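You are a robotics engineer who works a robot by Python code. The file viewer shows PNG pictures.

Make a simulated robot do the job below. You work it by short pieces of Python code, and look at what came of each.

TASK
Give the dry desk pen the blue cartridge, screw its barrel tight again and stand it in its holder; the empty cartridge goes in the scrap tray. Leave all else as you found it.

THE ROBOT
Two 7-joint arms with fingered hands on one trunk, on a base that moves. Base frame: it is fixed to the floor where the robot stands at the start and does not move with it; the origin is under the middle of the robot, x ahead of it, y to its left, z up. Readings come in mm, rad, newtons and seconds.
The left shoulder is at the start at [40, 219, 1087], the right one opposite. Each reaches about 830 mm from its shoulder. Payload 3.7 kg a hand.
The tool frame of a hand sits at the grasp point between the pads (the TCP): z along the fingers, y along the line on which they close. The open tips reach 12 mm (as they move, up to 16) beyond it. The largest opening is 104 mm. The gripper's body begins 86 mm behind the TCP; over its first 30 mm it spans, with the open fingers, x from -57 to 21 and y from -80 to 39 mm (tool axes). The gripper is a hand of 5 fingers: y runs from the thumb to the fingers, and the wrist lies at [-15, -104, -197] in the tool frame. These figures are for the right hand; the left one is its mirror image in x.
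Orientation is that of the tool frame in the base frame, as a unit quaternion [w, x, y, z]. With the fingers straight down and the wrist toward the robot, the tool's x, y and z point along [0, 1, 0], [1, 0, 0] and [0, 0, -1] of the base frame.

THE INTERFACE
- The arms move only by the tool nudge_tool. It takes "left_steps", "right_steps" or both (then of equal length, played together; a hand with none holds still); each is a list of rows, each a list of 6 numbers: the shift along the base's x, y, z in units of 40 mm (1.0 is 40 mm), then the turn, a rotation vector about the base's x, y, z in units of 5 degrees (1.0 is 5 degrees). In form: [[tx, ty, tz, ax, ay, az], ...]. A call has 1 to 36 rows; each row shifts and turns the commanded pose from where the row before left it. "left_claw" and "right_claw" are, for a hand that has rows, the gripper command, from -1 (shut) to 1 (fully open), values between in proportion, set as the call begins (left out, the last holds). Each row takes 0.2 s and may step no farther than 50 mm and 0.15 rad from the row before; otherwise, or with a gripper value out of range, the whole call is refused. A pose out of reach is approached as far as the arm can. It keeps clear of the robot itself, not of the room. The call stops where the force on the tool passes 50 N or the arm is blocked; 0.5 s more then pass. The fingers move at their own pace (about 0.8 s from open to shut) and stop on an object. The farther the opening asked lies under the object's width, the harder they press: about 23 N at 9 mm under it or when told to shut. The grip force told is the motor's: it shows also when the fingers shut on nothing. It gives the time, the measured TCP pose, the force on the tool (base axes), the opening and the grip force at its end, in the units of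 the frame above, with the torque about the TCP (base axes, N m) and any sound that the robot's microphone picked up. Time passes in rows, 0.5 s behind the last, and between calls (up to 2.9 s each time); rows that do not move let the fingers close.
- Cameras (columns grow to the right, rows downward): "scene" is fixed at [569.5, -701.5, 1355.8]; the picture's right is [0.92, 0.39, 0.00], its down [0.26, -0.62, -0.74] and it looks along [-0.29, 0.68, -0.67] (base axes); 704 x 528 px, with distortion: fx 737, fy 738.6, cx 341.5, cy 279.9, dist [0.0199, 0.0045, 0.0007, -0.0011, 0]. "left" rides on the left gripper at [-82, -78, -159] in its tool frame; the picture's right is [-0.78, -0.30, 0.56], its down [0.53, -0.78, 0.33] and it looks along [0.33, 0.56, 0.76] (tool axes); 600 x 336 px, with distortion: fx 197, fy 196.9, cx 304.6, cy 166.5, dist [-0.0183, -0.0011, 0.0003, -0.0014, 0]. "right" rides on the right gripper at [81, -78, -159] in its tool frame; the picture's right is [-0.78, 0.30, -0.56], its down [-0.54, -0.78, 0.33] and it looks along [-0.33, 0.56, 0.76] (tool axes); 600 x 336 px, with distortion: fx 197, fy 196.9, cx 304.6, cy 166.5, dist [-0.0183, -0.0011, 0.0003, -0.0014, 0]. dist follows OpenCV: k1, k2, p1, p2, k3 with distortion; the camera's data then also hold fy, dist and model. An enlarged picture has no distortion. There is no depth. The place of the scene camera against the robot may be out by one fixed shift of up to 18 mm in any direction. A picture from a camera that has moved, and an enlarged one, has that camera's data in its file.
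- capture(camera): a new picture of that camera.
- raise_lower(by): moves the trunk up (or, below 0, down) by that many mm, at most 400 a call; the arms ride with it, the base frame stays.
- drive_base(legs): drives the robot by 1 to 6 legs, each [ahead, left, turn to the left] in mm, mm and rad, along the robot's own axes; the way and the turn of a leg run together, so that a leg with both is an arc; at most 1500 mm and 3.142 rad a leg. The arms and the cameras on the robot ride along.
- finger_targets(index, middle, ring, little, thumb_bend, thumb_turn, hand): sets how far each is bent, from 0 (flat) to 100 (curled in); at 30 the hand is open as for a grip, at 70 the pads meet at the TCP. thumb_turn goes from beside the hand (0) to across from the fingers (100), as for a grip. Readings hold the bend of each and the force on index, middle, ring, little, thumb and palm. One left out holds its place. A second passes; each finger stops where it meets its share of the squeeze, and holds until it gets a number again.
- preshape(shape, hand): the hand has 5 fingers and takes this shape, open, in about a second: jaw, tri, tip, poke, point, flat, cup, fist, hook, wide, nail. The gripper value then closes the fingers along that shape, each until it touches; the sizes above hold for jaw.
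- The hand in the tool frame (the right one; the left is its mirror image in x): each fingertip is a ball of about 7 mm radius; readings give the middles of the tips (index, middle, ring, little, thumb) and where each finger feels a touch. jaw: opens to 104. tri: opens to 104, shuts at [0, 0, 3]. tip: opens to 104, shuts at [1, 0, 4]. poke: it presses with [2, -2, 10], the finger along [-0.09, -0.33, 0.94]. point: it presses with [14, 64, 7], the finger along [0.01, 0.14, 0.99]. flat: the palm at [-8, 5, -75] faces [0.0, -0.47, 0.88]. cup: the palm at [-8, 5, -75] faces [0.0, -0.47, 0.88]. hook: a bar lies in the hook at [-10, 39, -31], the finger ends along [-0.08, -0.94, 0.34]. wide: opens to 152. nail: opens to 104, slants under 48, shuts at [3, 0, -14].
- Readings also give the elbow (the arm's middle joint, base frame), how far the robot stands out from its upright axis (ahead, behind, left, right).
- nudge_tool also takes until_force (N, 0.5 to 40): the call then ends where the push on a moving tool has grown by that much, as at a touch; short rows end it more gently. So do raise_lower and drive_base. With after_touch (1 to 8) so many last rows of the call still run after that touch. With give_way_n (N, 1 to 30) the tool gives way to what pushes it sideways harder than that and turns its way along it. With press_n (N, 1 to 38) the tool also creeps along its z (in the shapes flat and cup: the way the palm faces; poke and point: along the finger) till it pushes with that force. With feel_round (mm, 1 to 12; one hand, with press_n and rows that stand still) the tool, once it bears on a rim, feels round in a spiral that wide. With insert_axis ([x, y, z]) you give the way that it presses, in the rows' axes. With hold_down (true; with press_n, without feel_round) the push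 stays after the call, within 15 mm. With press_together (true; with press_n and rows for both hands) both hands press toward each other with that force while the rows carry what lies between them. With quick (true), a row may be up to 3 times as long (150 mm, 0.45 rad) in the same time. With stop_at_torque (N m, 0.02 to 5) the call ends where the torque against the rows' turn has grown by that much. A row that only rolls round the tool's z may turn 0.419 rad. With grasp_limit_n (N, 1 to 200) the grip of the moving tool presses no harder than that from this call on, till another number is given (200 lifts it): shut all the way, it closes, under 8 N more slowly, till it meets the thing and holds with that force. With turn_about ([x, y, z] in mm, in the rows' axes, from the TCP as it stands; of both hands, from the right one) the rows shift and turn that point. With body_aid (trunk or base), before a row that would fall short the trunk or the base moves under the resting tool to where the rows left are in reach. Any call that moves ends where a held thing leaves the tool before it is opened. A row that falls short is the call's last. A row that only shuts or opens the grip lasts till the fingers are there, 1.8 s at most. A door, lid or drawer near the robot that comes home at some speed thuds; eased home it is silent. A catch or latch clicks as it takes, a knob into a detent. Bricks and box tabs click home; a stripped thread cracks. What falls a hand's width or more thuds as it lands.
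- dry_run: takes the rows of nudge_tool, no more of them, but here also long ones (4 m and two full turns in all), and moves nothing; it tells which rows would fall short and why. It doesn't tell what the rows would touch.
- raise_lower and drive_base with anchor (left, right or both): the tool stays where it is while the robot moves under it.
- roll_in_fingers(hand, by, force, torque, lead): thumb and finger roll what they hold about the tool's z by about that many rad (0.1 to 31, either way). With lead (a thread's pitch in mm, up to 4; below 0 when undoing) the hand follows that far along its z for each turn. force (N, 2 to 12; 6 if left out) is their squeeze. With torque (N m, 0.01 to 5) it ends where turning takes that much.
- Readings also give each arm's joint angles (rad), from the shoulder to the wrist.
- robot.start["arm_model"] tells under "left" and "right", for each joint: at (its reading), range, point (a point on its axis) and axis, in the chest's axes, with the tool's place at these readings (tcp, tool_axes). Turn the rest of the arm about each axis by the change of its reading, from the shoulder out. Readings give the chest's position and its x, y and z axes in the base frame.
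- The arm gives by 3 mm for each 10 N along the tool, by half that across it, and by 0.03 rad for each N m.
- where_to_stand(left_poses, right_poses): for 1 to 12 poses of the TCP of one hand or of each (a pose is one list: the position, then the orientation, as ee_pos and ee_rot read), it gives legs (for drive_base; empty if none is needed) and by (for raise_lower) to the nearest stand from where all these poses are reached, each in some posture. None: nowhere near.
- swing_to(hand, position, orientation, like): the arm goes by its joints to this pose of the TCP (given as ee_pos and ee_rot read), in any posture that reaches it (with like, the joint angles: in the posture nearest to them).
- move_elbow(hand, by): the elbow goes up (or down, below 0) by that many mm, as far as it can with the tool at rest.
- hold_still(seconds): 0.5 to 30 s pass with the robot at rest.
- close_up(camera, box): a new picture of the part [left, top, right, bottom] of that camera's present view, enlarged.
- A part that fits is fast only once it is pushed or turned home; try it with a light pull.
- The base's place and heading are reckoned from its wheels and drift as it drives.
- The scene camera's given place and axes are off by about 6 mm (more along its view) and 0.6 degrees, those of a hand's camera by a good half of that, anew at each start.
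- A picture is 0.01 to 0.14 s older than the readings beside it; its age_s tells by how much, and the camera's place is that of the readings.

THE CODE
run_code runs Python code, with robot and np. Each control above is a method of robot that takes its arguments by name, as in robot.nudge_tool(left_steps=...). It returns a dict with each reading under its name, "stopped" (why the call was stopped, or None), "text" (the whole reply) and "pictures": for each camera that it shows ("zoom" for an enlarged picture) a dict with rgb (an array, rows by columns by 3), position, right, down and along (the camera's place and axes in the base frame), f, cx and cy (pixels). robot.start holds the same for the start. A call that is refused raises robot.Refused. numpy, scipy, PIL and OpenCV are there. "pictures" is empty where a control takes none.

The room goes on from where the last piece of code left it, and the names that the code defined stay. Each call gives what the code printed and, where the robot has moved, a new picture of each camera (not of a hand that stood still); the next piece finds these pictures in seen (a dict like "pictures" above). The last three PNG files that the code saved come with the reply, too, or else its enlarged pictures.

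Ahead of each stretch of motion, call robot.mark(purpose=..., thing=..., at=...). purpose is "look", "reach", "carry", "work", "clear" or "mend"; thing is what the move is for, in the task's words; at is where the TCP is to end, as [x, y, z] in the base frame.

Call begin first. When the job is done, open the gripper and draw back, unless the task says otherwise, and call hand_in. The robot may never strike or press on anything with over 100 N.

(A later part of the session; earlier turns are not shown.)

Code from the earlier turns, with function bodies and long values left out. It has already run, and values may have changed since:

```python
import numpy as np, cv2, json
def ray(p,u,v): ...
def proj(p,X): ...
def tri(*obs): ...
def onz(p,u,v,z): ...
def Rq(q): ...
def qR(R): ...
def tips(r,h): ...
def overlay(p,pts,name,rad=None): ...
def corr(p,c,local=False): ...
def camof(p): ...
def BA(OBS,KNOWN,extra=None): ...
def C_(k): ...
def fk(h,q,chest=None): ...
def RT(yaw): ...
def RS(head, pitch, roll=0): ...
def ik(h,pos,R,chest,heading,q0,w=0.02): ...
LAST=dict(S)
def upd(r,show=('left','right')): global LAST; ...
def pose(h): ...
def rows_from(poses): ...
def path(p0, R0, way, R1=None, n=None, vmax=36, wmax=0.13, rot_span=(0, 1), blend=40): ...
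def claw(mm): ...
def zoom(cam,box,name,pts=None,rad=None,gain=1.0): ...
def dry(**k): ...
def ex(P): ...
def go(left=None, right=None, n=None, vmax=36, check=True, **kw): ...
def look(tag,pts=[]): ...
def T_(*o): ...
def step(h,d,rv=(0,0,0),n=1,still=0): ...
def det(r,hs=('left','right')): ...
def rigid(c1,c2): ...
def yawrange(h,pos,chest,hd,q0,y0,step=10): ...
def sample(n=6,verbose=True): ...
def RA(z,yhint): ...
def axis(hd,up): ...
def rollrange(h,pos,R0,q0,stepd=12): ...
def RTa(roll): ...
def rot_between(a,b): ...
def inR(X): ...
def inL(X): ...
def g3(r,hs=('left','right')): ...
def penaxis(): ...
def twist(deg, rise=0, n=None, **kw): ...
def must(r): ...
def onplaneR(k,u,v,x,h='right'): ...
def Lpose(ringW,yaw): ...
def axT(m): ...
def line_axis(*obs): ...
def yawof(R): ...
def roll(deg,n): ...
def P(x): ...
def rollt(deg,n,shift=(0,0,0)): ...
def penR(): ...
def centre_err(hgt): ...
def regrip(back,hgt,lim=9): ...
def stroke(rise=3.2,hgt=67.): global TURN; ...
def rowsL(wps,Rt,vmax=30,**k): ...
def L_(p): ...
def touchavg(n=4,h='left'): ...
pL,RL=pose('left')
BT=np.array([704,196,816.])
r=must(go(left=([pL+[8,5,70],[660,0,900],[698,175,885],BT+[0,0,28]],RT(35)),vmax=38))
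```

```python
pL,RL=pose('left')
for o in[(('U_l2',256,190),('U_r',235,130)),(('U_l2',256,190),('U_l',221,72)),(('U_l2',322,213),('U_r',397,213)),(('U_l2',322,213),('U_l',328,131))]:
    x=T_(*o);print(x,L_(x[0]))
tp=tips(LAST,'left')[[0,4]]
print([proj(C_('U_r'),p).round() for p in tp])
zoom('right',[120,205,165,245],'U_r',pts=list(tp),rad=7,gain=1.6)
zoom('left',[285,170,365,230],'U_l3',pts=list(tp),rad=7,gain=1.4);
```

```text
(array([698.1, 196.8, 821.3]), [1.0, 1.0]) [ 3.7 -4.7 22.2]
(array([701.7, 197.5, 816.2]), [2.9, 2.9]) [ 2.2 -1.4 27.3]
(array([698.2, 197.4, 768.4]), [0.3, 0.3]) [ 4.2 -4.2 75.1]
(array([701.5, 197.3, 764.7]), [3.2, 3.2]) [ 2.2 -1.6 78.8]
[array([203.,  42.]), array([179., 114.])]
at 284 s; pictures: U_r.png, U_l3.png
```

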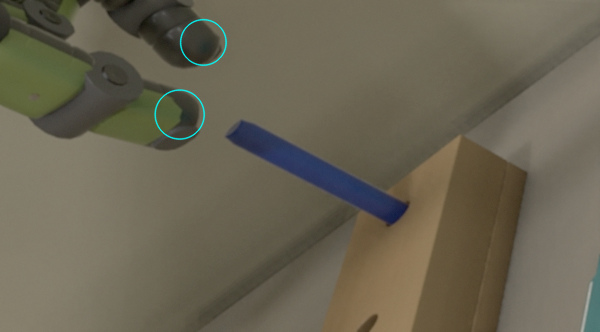

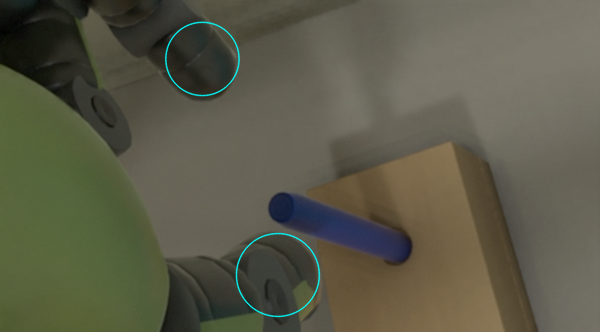

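```python
t=T_(('U_l3',281,208),('U_r',241,127));b=T_(('U_l3',396,247),('U_r',403,210));print(t,L_(t[0]),b,L_(b[0]))
tL=L_(t[0]);bL=L_(b[0])
goal=np.array([-0.4,-1.0,-13.])
d=RL.apply(np.array([ (tL[0]*0.7+bL[0]*0.3),(tL[1]*0.7+bL[1]*0.3),tL[2]])-goal);print(d)
r=must(upd(robot.nudge_tool(left_steps=step('l',d,n=5),left_claw=claw(22))));g3(r,('left',))
tp=tips(LAST,'left')[[0,4]]
zoom('right',[120,205,165,245],'U_r',pts=list(tp),rad=7,gain=1.6)
zoom('left',[285,170,365,230],'U_l4',gain=1.4);
```

```text
(array([698.6, 196.9, 820.8]), [0.0, 0.0]) [ 3.5 -4.3 22.7] (array([698.6, 196.5, 768. ]), [0.4, 0.4]) [ 3.2 -4.4 75.5]
[ -4.935   1.194 -35.698]
left t 286.0 pos [702.7, 197.8, 808.0] F [-0.2, -0.8, 0.3] T [0.06, 0.0, 0.03] gap 20.7 grip 0.1 ff [0.0, 0.0, 0.1, 0.0, 0.0, 0.1]
right t 286.0 pos [501.5, -275.5, 861.3] F [0.0, 0.2, 0.6] T [-0.02, 0.05, 0.01] gap 36.0 grip 19.6 ff [22.6, 0.0, 0.0, 0.0, 16.1, 0.1]
left tips [0.7, 17.8, 3.5] [8.2, -4.0, -47.4] [0.1, -19.1, 3.2] touch None ff [0.0, 0.0, 0.1, 0.0, 0.0, 0.1] grip 0.1
at 286 s; pictures: scene, left, U_r.png, U_l4.png
```

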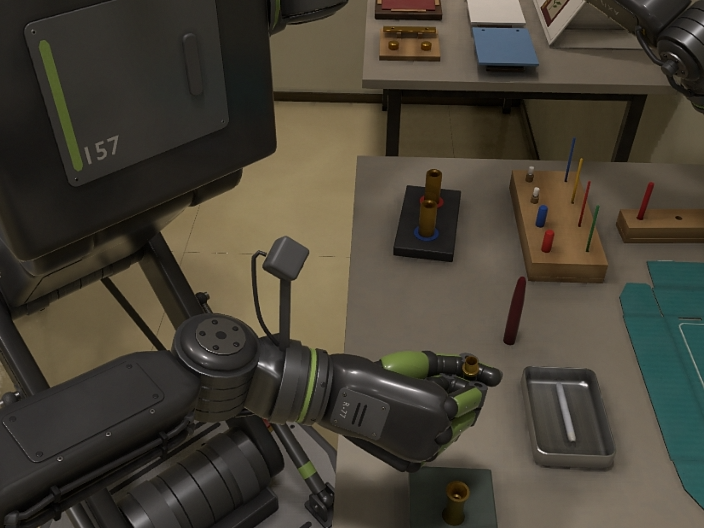

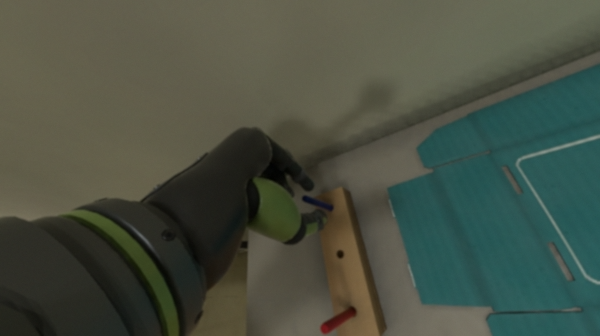

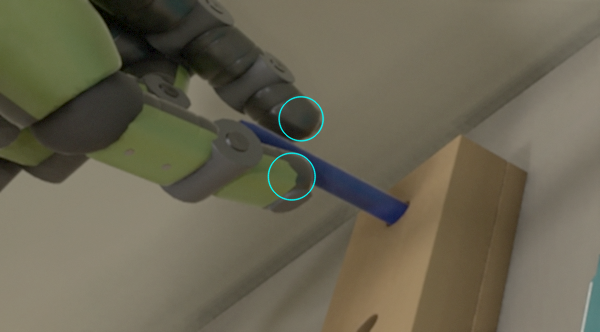

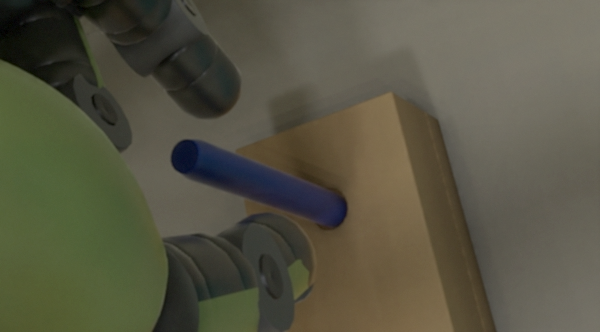

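```python
def lcam(uv,z,key='U_l4'):
    pL,RL=pose('left');o,d=ray(C_(key),*uv);o=RL.inv().apply(o-pL);d=RL.inv().apply(d);return (o+d*(z-o[2])/d[2]).round(1)
pL,RL=pose('left')
r=must(upd(robot.nudge_tool(left_steps=step('l',RL.apply([1.5,-1.9,0]),n=1,still=1),left_claw=claw(15))));g3(r,('left',))
tp=tips(LAST,'left')[[0,4]]
zoom('right',[130,215,155,237],'U_r',gain=1.6)
zoom('left',[285,170,365,230],'U_l4',gain=1.4);
```

```text
left t 286.9 pos [699.5, 197.3, 809.0] F [1.0, -0.3, 0.3] T [-0.02, 0.02, 0.01] gap 16.9 grip 6.5 ff [0.1, 0.0, 0.0, 0.0, 0.1, 0.0]
right t 286.9 pos [501.6, -275.6, 861.2] F [-0.5, 0.5, 0.3] T [-0.01, 0.02, -0.01] gap 36.0 grip 19.8 ff [22.7, 0.0, 0.0, 0.0, 16.1, 0.0]
left tips [-1.1, 13.5, 3.7] [8.9, -4.3, -48.1] [-0.2, -13.0, 2.1] touch None ff [0.1, 0.0, 0.0, 0.0, 0.1, 0.0] grip 6.5
at 287 s; pictures: scene, left, U_r.png, U_l4.png
```

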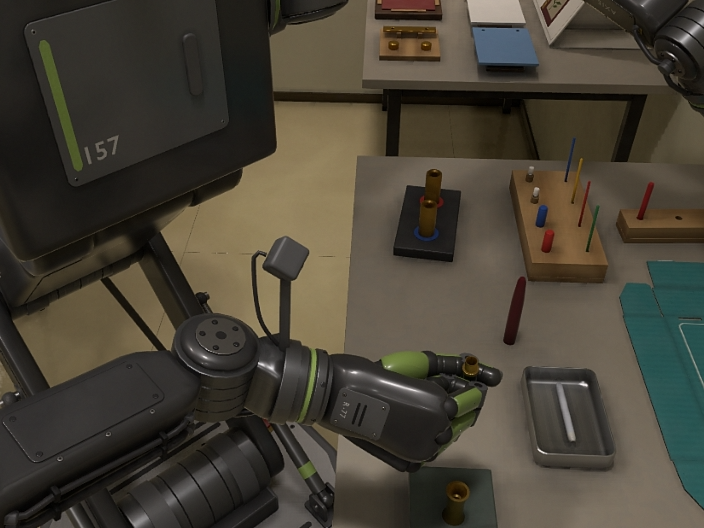

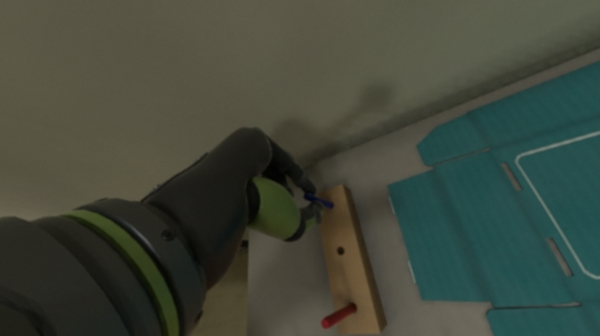

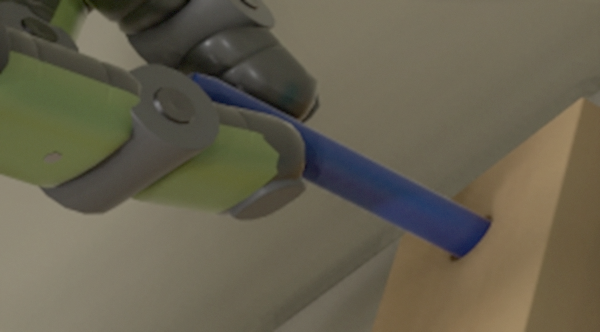

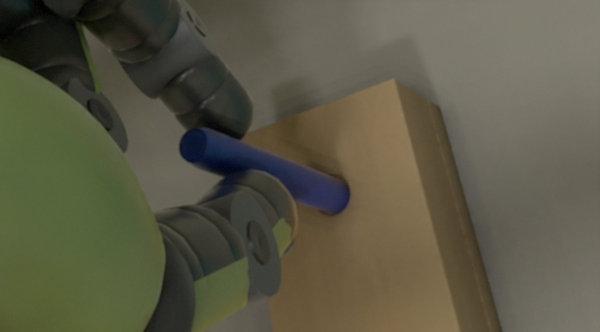

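```python
pL,RL=pose('left');print(lcam((193,145),-12),lcam((333,195),41))
r=upd(robot.nudge_tool(left_steps=step('l',RL.apply([-0.6,0,0]),n=1,still=4),left_claw=-1,grasp_limit_n=6));g3(r,('left',))
zoom('right',[130,215,155,237],'U_r',gain=1.6)
zoom('left',[285,170,365,230],'U_l4',gain=1.4);
```

```text
[ -0.8  -0.3 -12. ] [-0.4  0.9 41. ]
left t 288.4 pos [699.5, 197.3, 809.0] F [-0.1, 0.6, 0.4] T [-0.02, -0.01, 0.01] gap 4.8 grip 5.8 ff [5.5, 0.0, 0.1, 0.0, 5.4, 0.1]
right t 288.4 pos [501.5, -275.5, 861.3] F [-0.2, 0.6, 0.2] T [0.0, -0.01, -0.02] gap 36.0 grip 19.3 ff [22.5, 0.1, 0.1, 0.0, 16.1, 0.0]
left tips [-1.3, 8.1, 3.9] [8.4, -4.0, -54.1] [0.4, -9.0, 3.4] touch [[-0.6, 4.0, 4.2], None, None, None, [0.1, -2.8, 3.7]] ff [5.5, 0.0, 0.1, 0.0, 5.4, 0.1] grip 5.8
at 288 s; pictures: scene, left, U_r.png, U_l4.png
```

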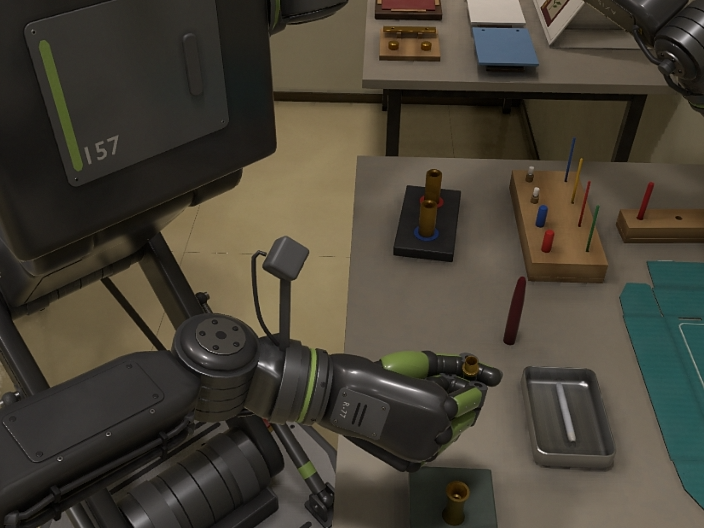

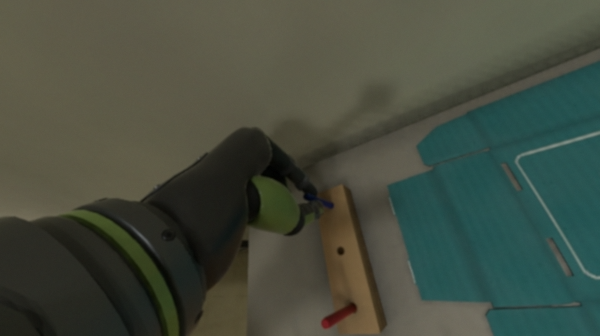

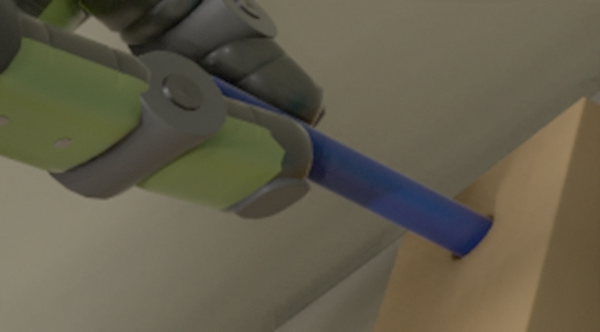

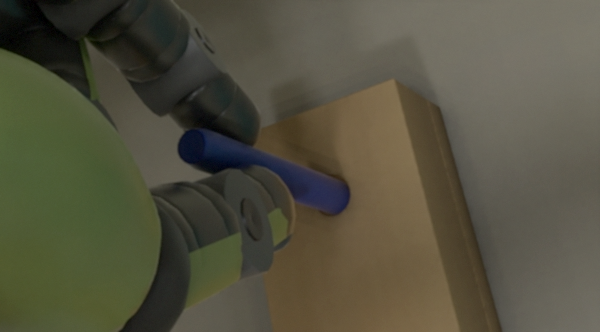

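```python
pR,RR=pose('right');nkR=np.array([34.4,9.8,-38.3]);nk=pR+RR.apply(nkR);print(nk)
robot.mark(purpose='carry',thing='blue cartridge',at=[float(v) for v in nk+[0,0,62]])
r=must(upd(robot.nudge_tool(left_steps=step('l',[0,0,42],n=6),grasp_limit_n=7)));g3(r,('left',))
zoom('right',[120,205,165,245],'U_r',gain=1.6)
zoom('left',[285,170,365,230],'U_l4',gain=1.4);
```

```text
[ 498.202 -297.517  908.741]
left t 290.0 pos [697.9, 196.1, 850.8] F [0.0, -0.1, -1.4] T [-0.03, 0.0, -0.02] gap 4.0 grip 6.8 ff [6.0, 0.0, 0.0, 0.0, 6.1, 0.0]
right t 290.0 pos [501.5, -275.5, 861.3] F [-0.9, 0.4, -1.0] T [-0.01, -0.01, 0.01] gap 36.0 grip 19.4 ff [22.7, 0.0, 0.0, 0.0, 16.0, 0.1]
left tips [-2.1, 9.2, 3.3] [8.3, -2.5, -58.1] [0.4, -9.0, 3.4] touch [[-2.7, 4.0, 4.4], None, None, None, [-1.0, -2.5, 3.0]] ff [6.0, 0.0, 0.0, 0.0, 6.1, 0.0] grip 6.8
at 290 s; pictures: scene, left, U_r.png, U_l4.png
```

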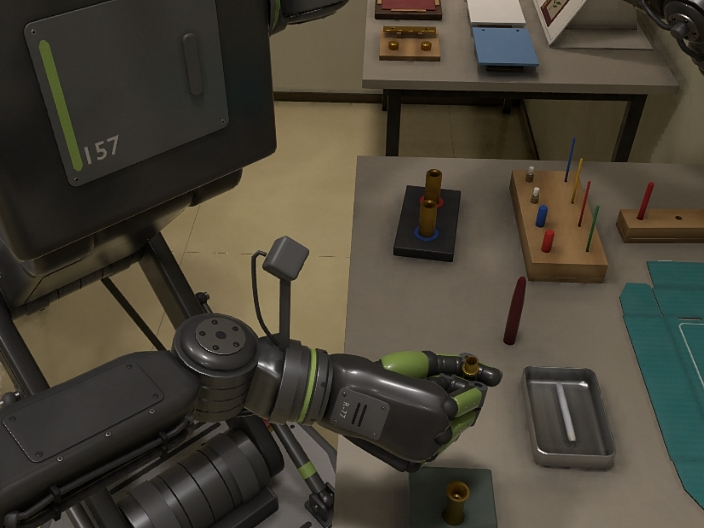

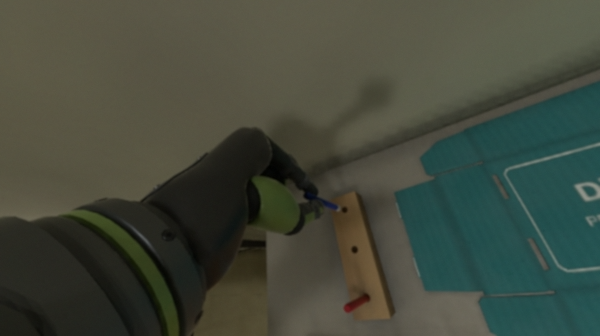

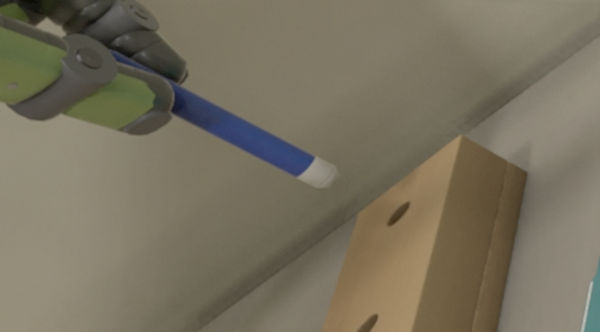

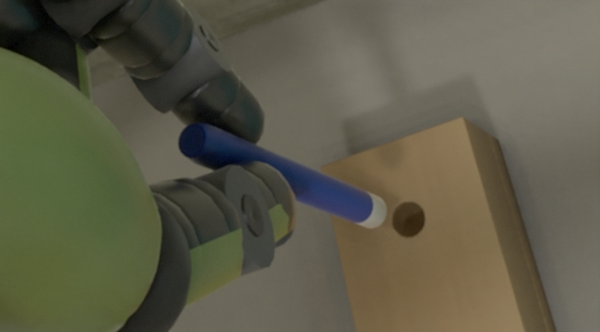

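```python
pL,RL=pose('left')
mo=T_(('U_r',335+6,176-3),('U_l4',375,212));print(mo,L_(mo[0]))
moL=np.array([-0.3,0.5,58.5])
uc=np.array([-0.02,-0.06,0.998]);uc/=np.linalg.norm(uc)
Rc=rot_between(np.array([0,0,1.]),uc)*RT(30)
ph=nk+uc*14-Rc.apply(moL);print(ph)
r=must(go(left=([[690,170,910],[590,-130,995],ph+[6,12,10],ph],Rc),vmax=36));g3(r,('left',))
zoom('scene',[445,325,495,385],'C_s',gain=1.4)
zoom('left',[285,170,365,230],'C_l',gain=1.4)
zoom('right',[255,105,325,185],'C_r',gain=1.6);
```

```text
(array([698.6, 194.5, 790.7]), [0.3, 0.3]) [-1.7 -0.2 60.1]
[ 496.169 -301.857  981.085]
left t 295.4 pos [497.9, -301.3, 981.0] F [0.2, 0.5, -1.3] T [0.0, 0.01, -0.01] gap 4.1 grip 7.1 ff [6.1, 0.0, 0.1, 0.0, 6.2, 0.1]
right t 295.4 pos [501.3, -275.9, 860.7] F [-0.3, 0.2, 0.8] T [0.0, 0.0, 0.03] gap 36.0 grip 19.7 ff [22.7, 0.0, 0.0, 0.0, 16.2, 0.0]
left tips [-2.1, 9.2, 3.3] [8.3, -2.5, -58.1] [-2.3, -8.0, 3.0] touch [[-2.2, 4.2, 4.3], None, None, None, [-1.6, -2.6, 3.4]] ff [6.1, 0.0, 0.1, 0.0, 6.2, 0.1] grip 7.1
at 295 s; pictures: scene, left, C_s.png, C_l.png, C_r.png
```

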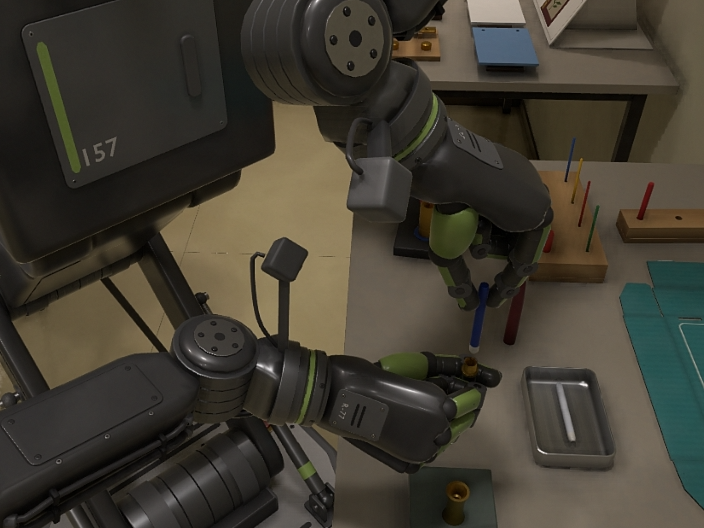

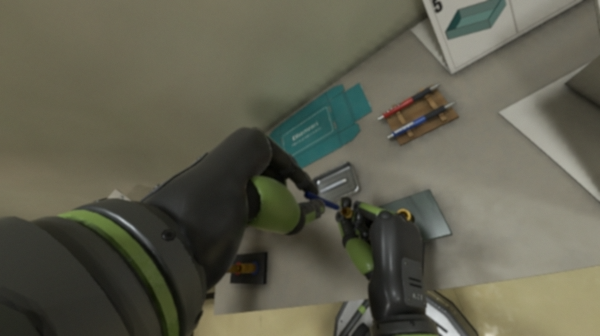

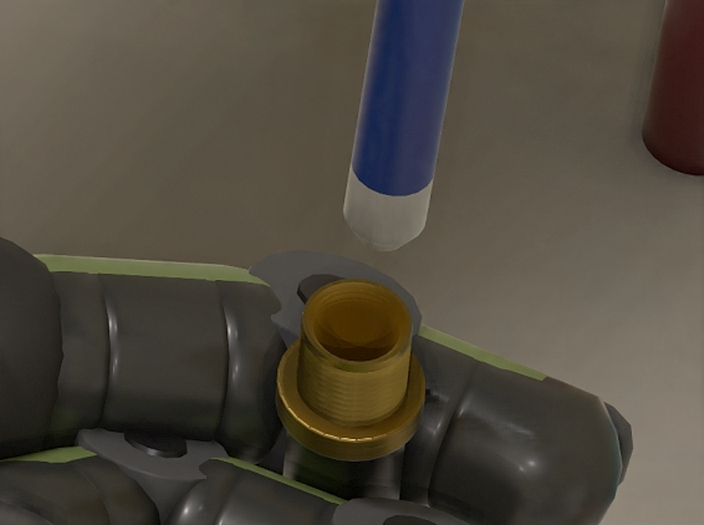

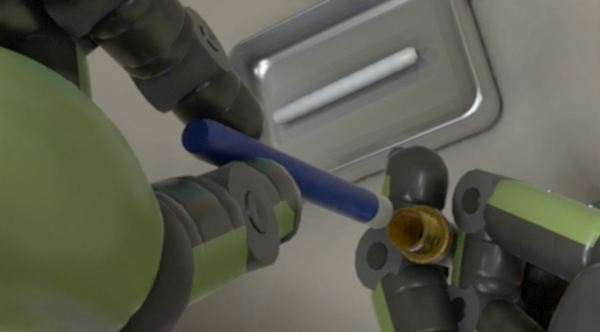

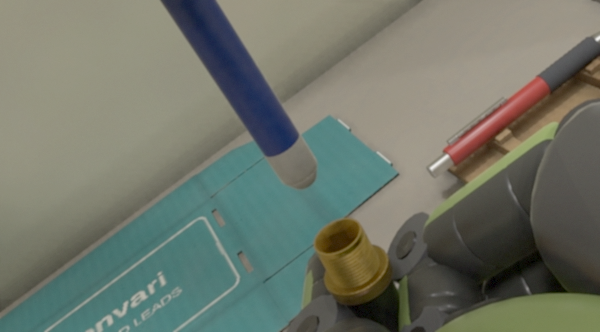

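```python
pL,RL=pose('left');pR,RR=pose('right')
mo=T_(('C_s',383,230),('C_r',302,180));n_=T_(('C_s',356,319),('C_r',339,237));print(mo,n_)
print(T_(('C_s',383,230),('C_r',302,180),('C_l',383,214)),T_(('C_s',356,319),('C_r',339,237),('C_l',407,230)))
co=T_(('C_s',351,383),('C_r',358,273));print(co,(n_[0]-co[0]))
ca=line_axis(('C_s',(383,230),(407,0)),('C_r',(302,180),(190,0)));print('cart axis',ca,line_axis(('C_s',(383,230),(407,0)),('C_r',(302,180),(190,0)),('C_l',(383,214),(195,135))))
# section axis as the seated cartridge showed it (right camera fixed to that hand)
print('old',RR.apply(np.array([78.487,11.657,-61.092])-np.array([32.319,8.653,-36.594]))/52.35)
d=n_[0]-mo[0];print(d,d-uc*(d@uc),d@uc)
```

```text
(array([ 497.6, -299.8,  920.3]), [0.3, 0.3]) (array([ 496.3, -299.3,  906.7]), [0.9, 0.9])
(array([ 497.7, -299.9,  920.2]), [0.5, 0.2, 0.3]) (array([ 496.5, -299.2,  906.6]), [0.8, 0.9, 0.2])
(array([ 496.7, -298. ,  896.7]), [1.0, 1.0]) [-0.4 -1.3 10. ]
cart axis [-0.041 -0.062  0.997] [-0.022 -0.067  0.997]
old [-0.035 -0.063  0.997]
[ -1.3   0.5 -13.6] [-1.572 -0.315 -0.05 ] -13.576772846481372
at 295 s; pictures: none, as the robot has not moved
```

```python
uc=np.array([-0.032,-0.065,0.997]);uc/=np.linalg.norm(uc)
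r=must(upd(robot.nudge_tool(left_steps=step('l',d+uc*2.0,n=3))));g3(r,('left',))
zoom('scene',[450,340,490,385],'C_s',gain=1.4)
zoom('left',[315,190,365,230],'C_l',gain=1.4)
zoom('right',[275,135,325,185],'C_r',gain=1.6);
```

```text
left t 296.4 pos [495.9, -300.6, 968.5] F [-0.3, -1.2, -1.0] T [0.0, 0.01, -0.03] gap 4.1 grip 6.9 ff [6.2, 0.0, 0.1, 0.1, 6.2, 0.0]
right t 296.4 pos [501.4, -275.9, 860.6] F [0.5, -0.2, -0.1] T [0.02, 0.0, -0.01] gap 36.0 grip 19.7 ff [22.6, 0.0, 0.0, 0.1, 16.1, 0.1]
left tips [-2.1, 9.2, 3.3] [8.3, -2.5, -58.1] [-2.3, -8.0, 3.0] touch [[-1.1, 3.6, 3.6], None, None, None, [-2.2, -2.4, 2.8]] ff [6.2, 0.0, 0.1, 0.1, 6.2, 0.0] grip 6.9
at 296 s; pictures: scene, left, C_s.png, C_l.png, C_r.png
```

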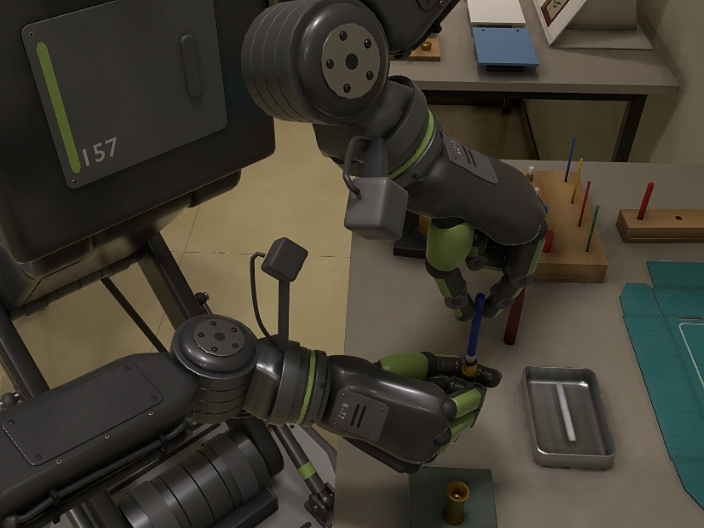

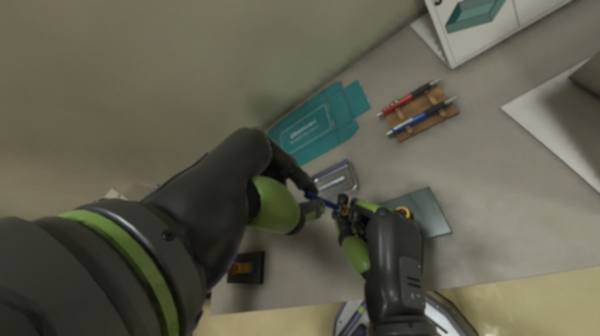

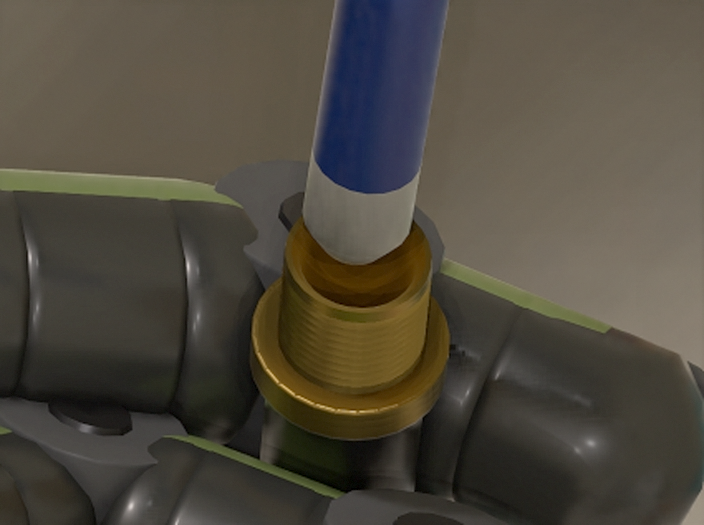

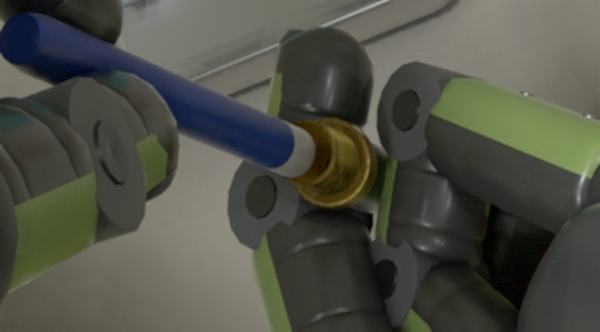

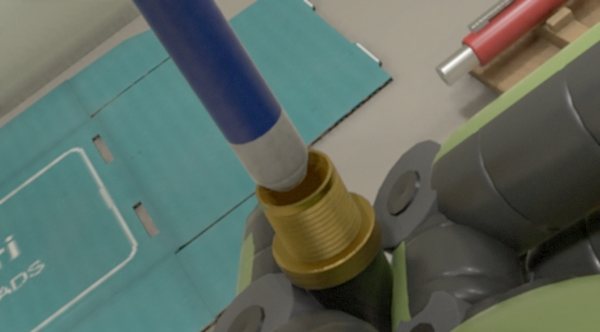

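```python
robot.mark(purpose='work',thing='blue cartridge',at=[float(v) for v in pose('left')[0]-uc*21])
r=upd(robot.nudge_tool(left_steps=step('l',-uc*21,n=10),until_force=3));g3(r)
zoom('scene',[435,295,515,375],'C_s',gain=1.4)
zoom('left',[285,170,365,230],'C_l',gain=1.4)
zoom('right',[245,100,335,190],'C_r',gain=1.6);
```

```text
STOPPED: stopped in row 10 (left hand): the force on the tool changed by as much as was asked; the commanded pose now lies on the row's line, as far along as the tool got
left t 298.9 pos [496.6, -299.4, 954.1] F [0.6, 1.1, 1.0] T [-0.05, 0.01, 0.0] gap 4.1 grip 7.6 ff [6.4, 0.1, 0.0, 0.1, 6.4, 0.0]
right t 298.9 pos [500.6, -275.6, 861.0] F [-0.1, 0.1, 0.4] T [-0.02, 0.02, 0.05] gap 36.0 grip 20.0 ff [23.5, 0.0, 0.0, 0.0, 16.8, 0.1]
left tips [-2.1, 9.2, 3.3] [8.3, -2.5, -58.1] [-2.3, -8.0, 3.0] touch [[-1.9, 4.7, 4.3], None, None, None, [-2.6, -3.2, 2.9]] ff [6.4, 0.1, 0.0, 0.1, 6.4, 0.0] grip 7.6
right tips [6.1, -2.3, -58.7] [-9.9, -6.1, -57.1] [19.1, 20.4, -15.2] touch [[10.7, 7.6, -34.3], None, None, None, [17.0, 6.6, -22.7]] ff [23.5, 0.0, 0.0, 0.0, 16.8, 0.1] grip 20.0
at 299 s; pictures: scene, left, C_s.png, C_l.png, C_r.png
```

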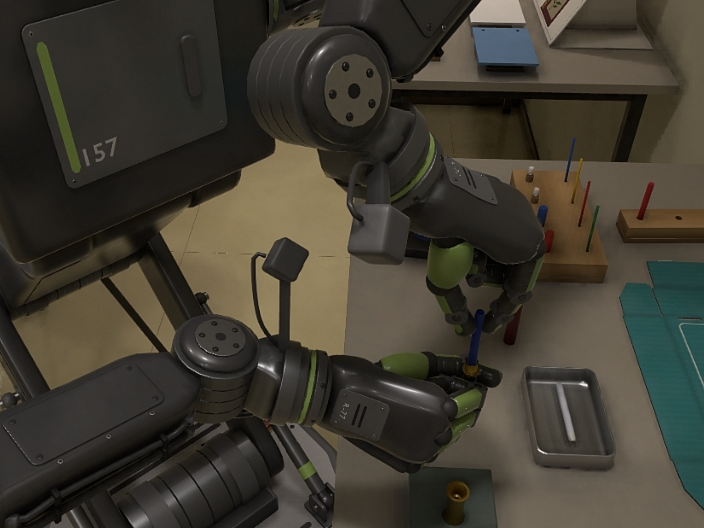

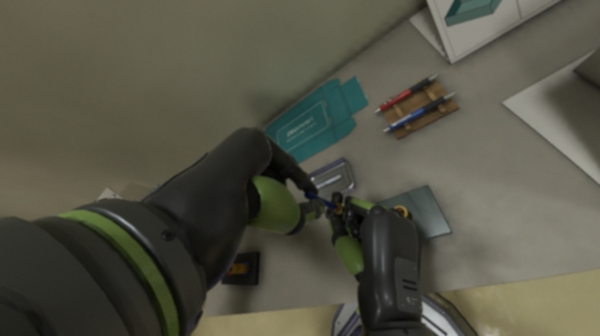

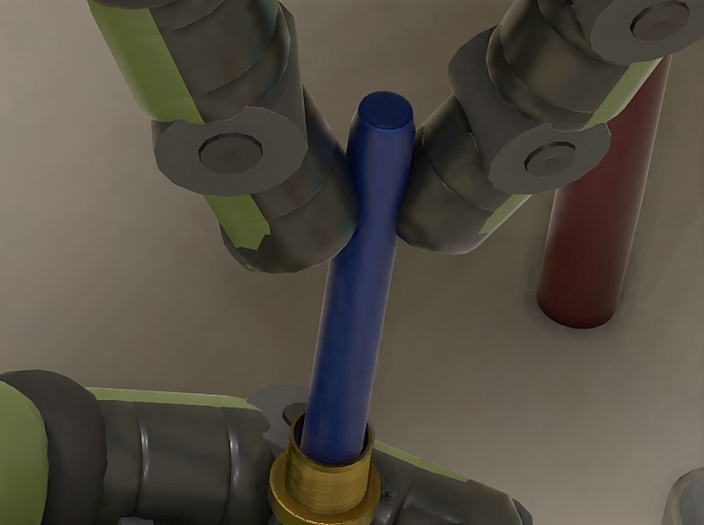

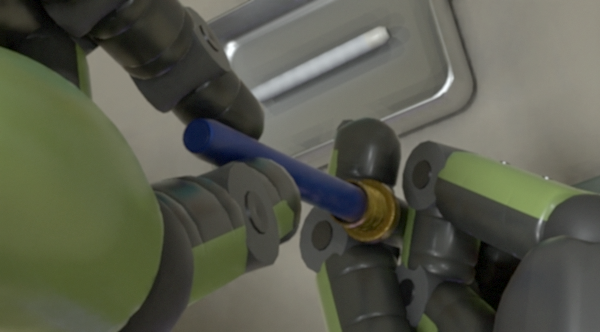

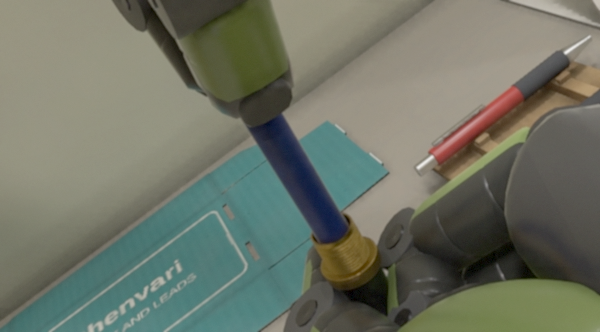

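```python
pL,RL=pose('left');pR,RR=pose('right')
ca=line_axis(('C_s',(330,440),(386,109)),('C_r',(332,230),(266,122)));print('cart axis',ca)
n_=T_(('C_s',330,440),('C_r',333,230));print(n_,RR.inv().apply(n_[0]-pR))
tp_=pL+RL.apply(lcam((196,135),-12,'C_l'));print('top',tp_,tp_-n_[0],np.linalg.norm(tp_-n_[0]))
print('old axis',line_axis(('seat_s',(320,452),(347,170)),('seat_r',(377,275),(348,222))))
zoom('scene',[455,350,487,385],'C_s2',gain=1.5)
zoom('right',[295,150,325,185],'C_r2',gain=1.6);
```

```text
cart axis [-0.    -0.059  0.998]
(array([ 497.3, -298.3,  905.7]), [0.6, 0.6]) [ 31.752   9.913 -37.654]
top [ 498.05  -302.221  965.968] [ 0.75  -3.921 60.268] 60.400509832575864
old axis [-0.033 -0.112  0.993]
at 299 s; pictures: C_s2.png, C_r2.png
```

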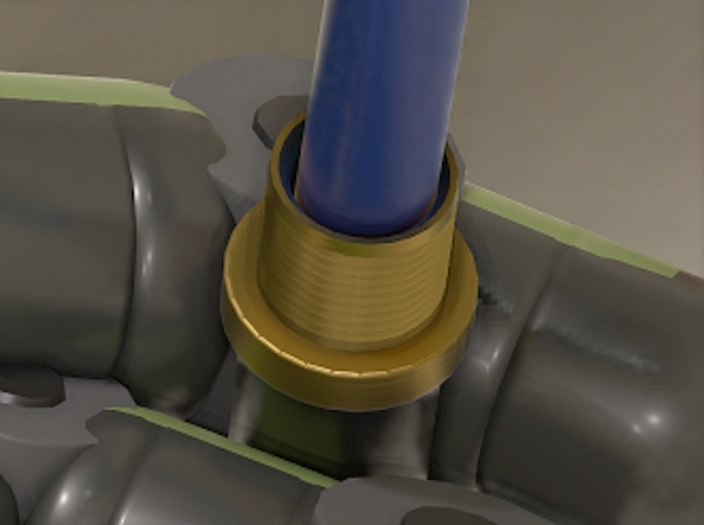

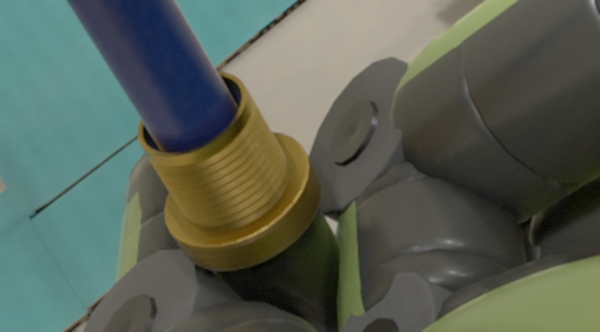

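```python
uc=np.array([-0.005,-0.062,0.998]);uc/=np.linalg.norm(uc)
r=upd(robot.nudge_tool(left_steps=[[0.]*6]*2+step('l',-uc*16,n=6),left_claw=-1,grasp_limit_n=13,until_force=11));g3(r)
print([l for l in r['text'].split('\n') if 'sound' in l.lower() or 'click' in l.lower() or 'hear' in l.lower()])
zoom('scene',[435,295,515,385],'C_s',gain=1.4)
zoom('left',[285,170,365,230],'C_l',gain=1.4)
zoom('right',[245,100,335,190],'C_r',gain=1.6);
```

```text
left t 300.8 pos [496.7, -299.5, 941.6] F [0.0, -0.7, 10.2] T [-0.01, -0.07, 0.01] gap 3.6 grip 12.8 ff [13.6, 0.1, 0.0, 0.0, 13.1, 0.0]
right t 300.8 pos [501.1, -275.9, 858.1] F [0.0, -0.1, -4.0] T [0.19, 0.03, 0.02] gap 36.0 grip 22.1 ff [26.0, 0.0, 0.0, 0.0, 17.8, 0.0]
left tips [-0.9, 8.6, 3.6] [8.3, -2.5, -58.1] [-1.3, -7.4, 2.2] touch [[-1.3, 4.2, 3.9], None, None, None, [-0.6, -2.3, 1.5]] ff [13.6, 0.1, 0.0, 0.0, 13.1, 0.0] grip 12.8
right tips [6.1, -2.3, -58.7] [-9.9, -6.1, -57.1] [19.1, 20.4, -15.2] touch [[11.0, 6.4, -33.9], None, None, None, [15.6, 7.3, -23.4]] ff [26.0, 0.0, 0.0, 0.0, 17.8, 0.0] grip 22.1
['heard: snap']
at 301 s; pictures: scene, left, C_s.png, C_l.png, C_r.png
```

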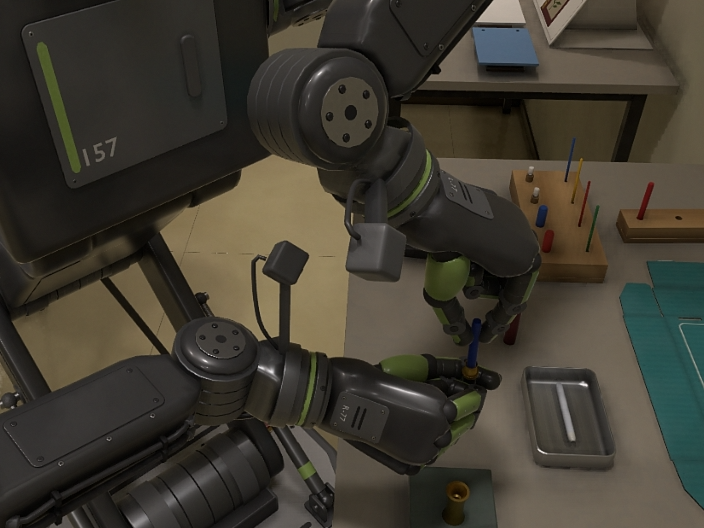

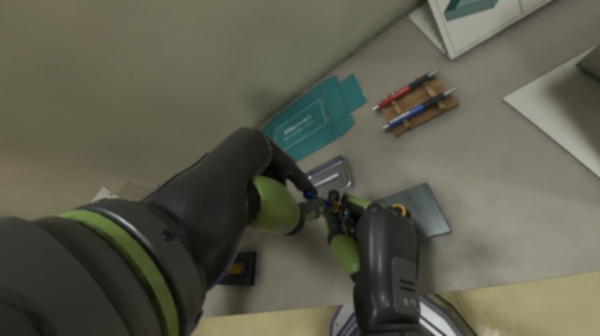

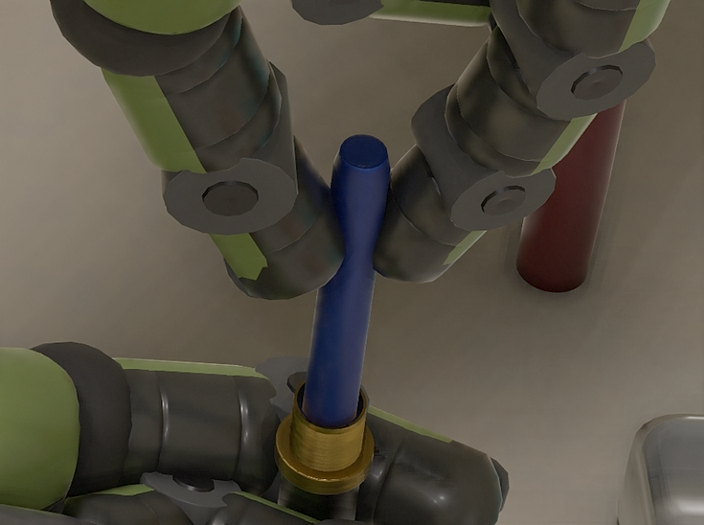

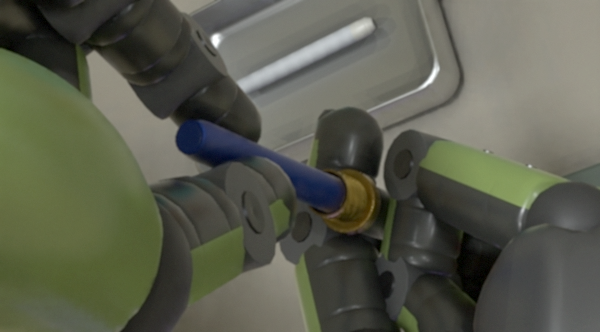

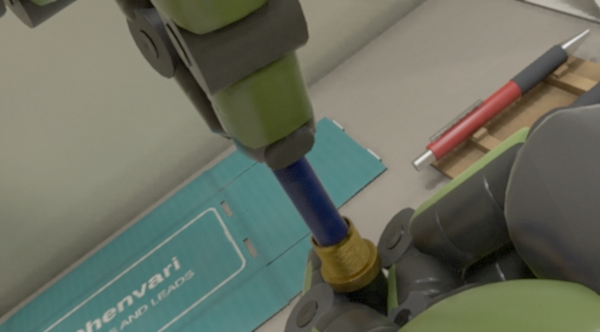

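```python
r=upd(robot.nudge_tool(left_steps=step('l',uc*6.5,n=3,still=2),grasp_limit_n=8));det(r)
print([l for l in r['text'].split('\n') if 'heard' in l.lower()])
zoom('scene',[435,295,515,385],'C_s',gain=1.4)
zoom('left',[285,170,365,230],'C_l',gain=1.4);
```

```text
left t 302.2 pos [495.2, -298.9, 945.4] F [0.3, -0.2, 3.0] T [-0.02, 0.0, 0.02] gap 3.3 grip 8.0 ff [7.8, 0.1, 0.0, 0.1, 7.6, 0.0]
right t 302.2 pos [501.3, -275.4, 859.9] F [0.6, 0.7, -0.1] T [0.04, -0.04, 0.0] gap 36.0 grip 21.4 ff [25.3, 0.0, 0.1, 0.1, 17.6, 0.1]
left meanF [-0.03, -0.12, 3.14] tips [[-0.9, 8.6, 3.6], [-0.7, -9.2, 2.9]] touch [[-1.7, 4.3, 4.2], None, None, None, [-1.0, -3.7, 2.7]] rot [-0.008, 0.499, 0.866, 0.033]
right meanF [-0.25, 0.06, -0.35] tips [[6.1, -2.3, -58.7], [19.1, 20.4, -15.2]] touch [[11.5, 5.2, -34.3], None, None, None, [15.9, 6.3, -23.2]] rot [-0.265, 0.703, 0.453, 0.48]
[]
at 302 s; pictures: scene, left, C_s.png, C_l.png
```

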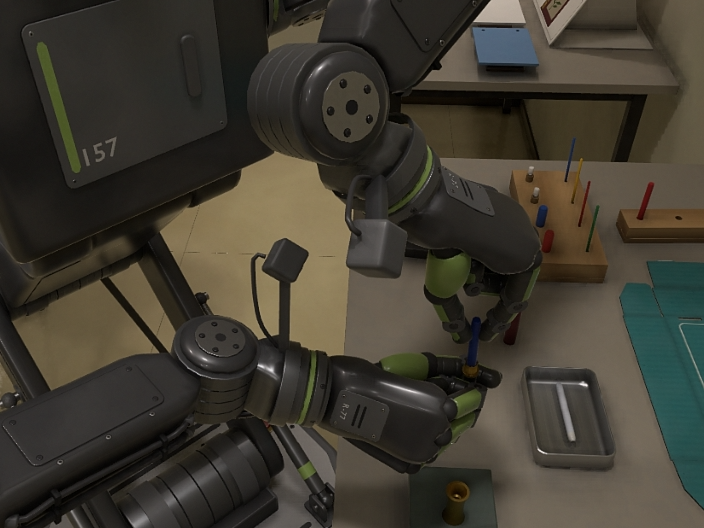

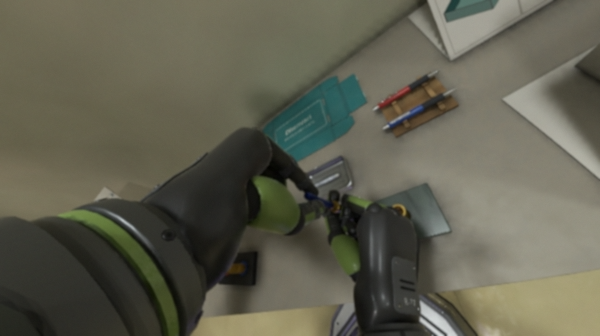

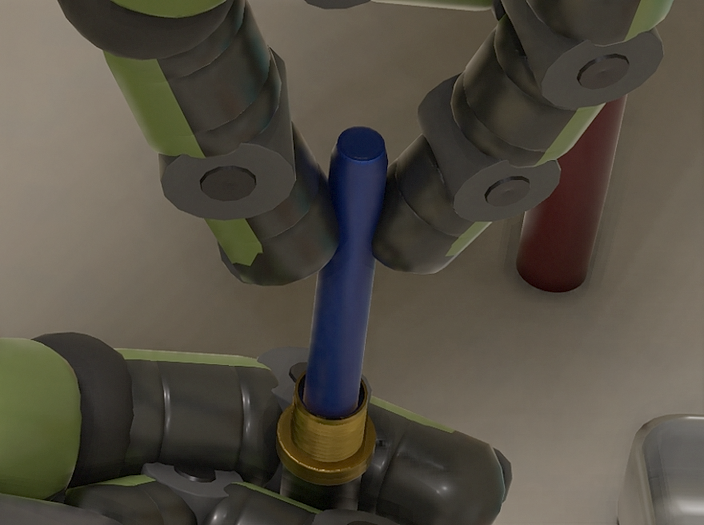

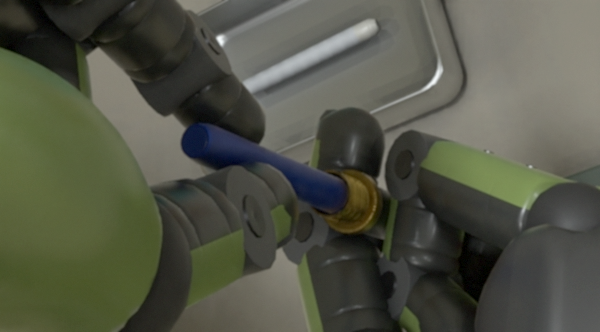

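```python
r=upd(robot.nudge_tool(left_steps=step('l',uc*4.5,n=2,still=2)));det(r)
print([l for l in r['text'].split('\n') if 'heard' in l.lower()])
zoom('scene',[435,295,515,385],'C_s',gain=1.4)
zoom('left',[285,170,365,230],'C_l',gain=1.4);
```

```text
left t 303.0 pos [496.7, -298.5, 948.1] F [0.5, -0.3, -2.1] T [0.0, 0.0, -0.01] gap 2.8 grip 8.3 ff [6.6, 0.0, 0.0, 0.0, 7.0, 0.1]
right t 303.0 pos [501.4, -276.6, 862.3] F [0.5, 0.6, 2.4] T [-0.06, -0.02, -0.01] gap 36.3 grip 21.4 ff [24.3, 0.0, 0.1, 0.1, 17.7, 0.0]
left meanF [0.05, -0.32, -1.63] tips [[-0.9, 8.6, 3.6], [-0.7, -9.2, 2.9]] touch [[-1.1, 4.0, 4.4], None, None, None, [-0.7, -2.6, 2.4]] rot [-0.009, 0.5, 0.865, 0.032]
right meanF [0.08, 0.81, 1.75] tips [[6.1, -2.3, -58.7], [19.1, 20.4, -15.2]] touch [[11.1, 6.6, -33.2], None, None, None, [16.5, 6.9, -23.7]] rot [-0.265, 0.703, 0.454, 0.479]
[]
at 303 s; pictures: scene, C_s.png, C_l.png
```

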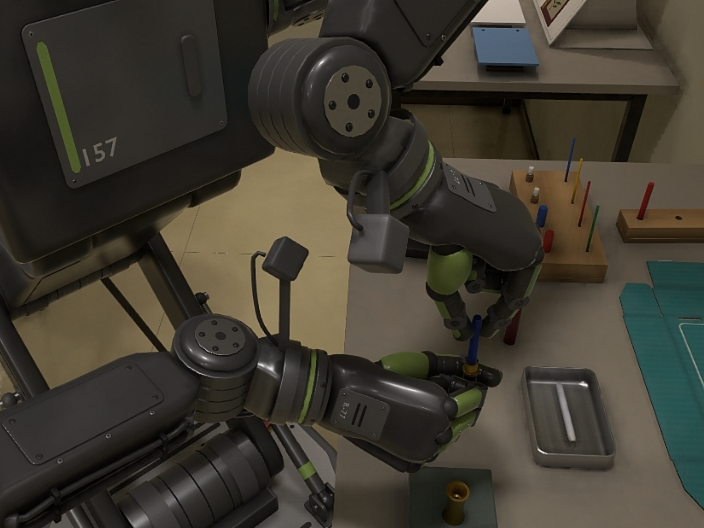

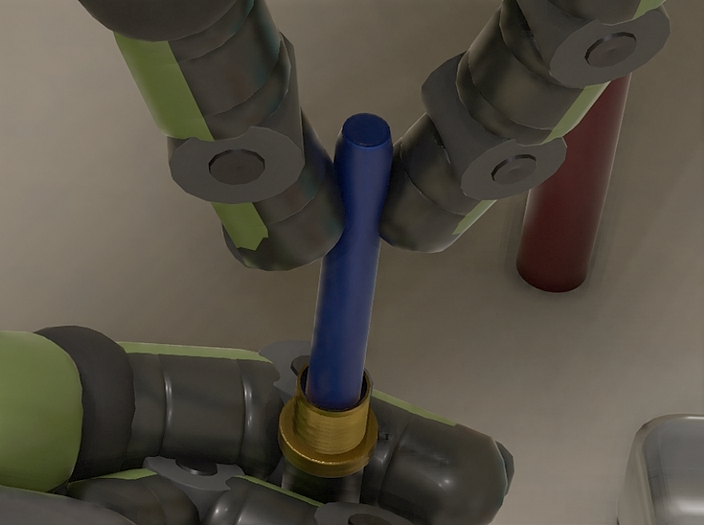

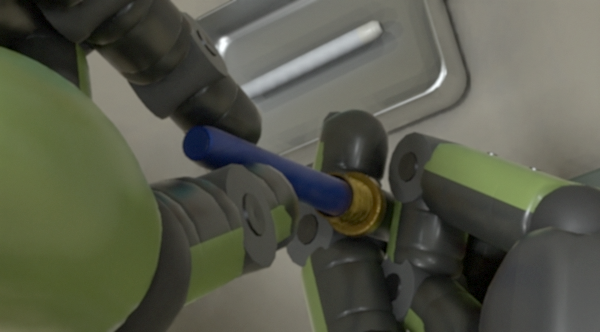

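```python
pL,RL=pose('left')
robot.mark(purpose='clear',thing='blue cartridge',at=[float(v) for v in pL+uc*48])
r=upd(robot.nudge_tool(left_steps=[[0.]*6]+step('l',uc*48,n=3),left_claw=claw(36)),show=('left',))
zoom('scene',[435,295,515,385],'K_s',gain=1.4)
zoom('right',[235,80,335,190],'K_r',gain=1.6)
Rb=RT(80);pb=np.array([504.3,-95.0,800.5])-Rb.apply([-0.5,1.5,0]);print(pb)
robot.mark(purpose='reach',thing='barrel of the desk pen',at=[float(v) for v in pb])
r=upd(robot.preshape(shape='tri',hand='left'),show=())
pL,RL=pose('left')
r=must(go(left=([[500,-200,985],pb+[0,-3,95],pb+[0,0,45],pb],Rb,dict(rot_span=(0.0,0.7))),vmax=28,left_claw=claw(40)));g3(r,('left',))
zoom('scene',[470,270,550,350],'B_s',gain=1.4)
zoom('right',[175,245,255,305],'B_r',gain=1.6)
zoom('left',[275,160,385,240],'B_l',gain=1.4);
```

```text
left t 305.2 pos [494.5, -302.1, 997.1] F [-0.1, -0.1, -0.2] T [-0.02, 0.01, 0.0] gap 36.3 grip 0.0 ff [0.0, 0.0, 0.0, 0.0, 0.0, 0.0]
[503.547 -96.39  800.5  ]
left t 310.5 pos [504.5, -95.9, 800.5] F [0.3, 0.4, -0.1] T [-0.01, 0.0, -0.02] gap 40.7 grip 0.0 ff [0.0, 0.1, 0.0, 0.1, 0.0, 0.1]
right t 310.5 pos [499.9, -275.0, 859.7] F [-0.9, 0.3, 0.4] T [-0.04, 0.01, 0.02] gap 36.0 grip 21.7 ff [24.6, 0.0, 0.0, 0.1, 17.5, 0.0]
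left tips [-8.1, 26.8, 4.5] [8.9, 27.0, 3.8] [-0.6, -28.7, 2.9] touch None ff [0.0, 0.1, 0.0, 0.1, 0.0, 0.1] grip 0.0
at 311 s; pictures: scene, left, B_s.png, B_r.png, B_l.png
```

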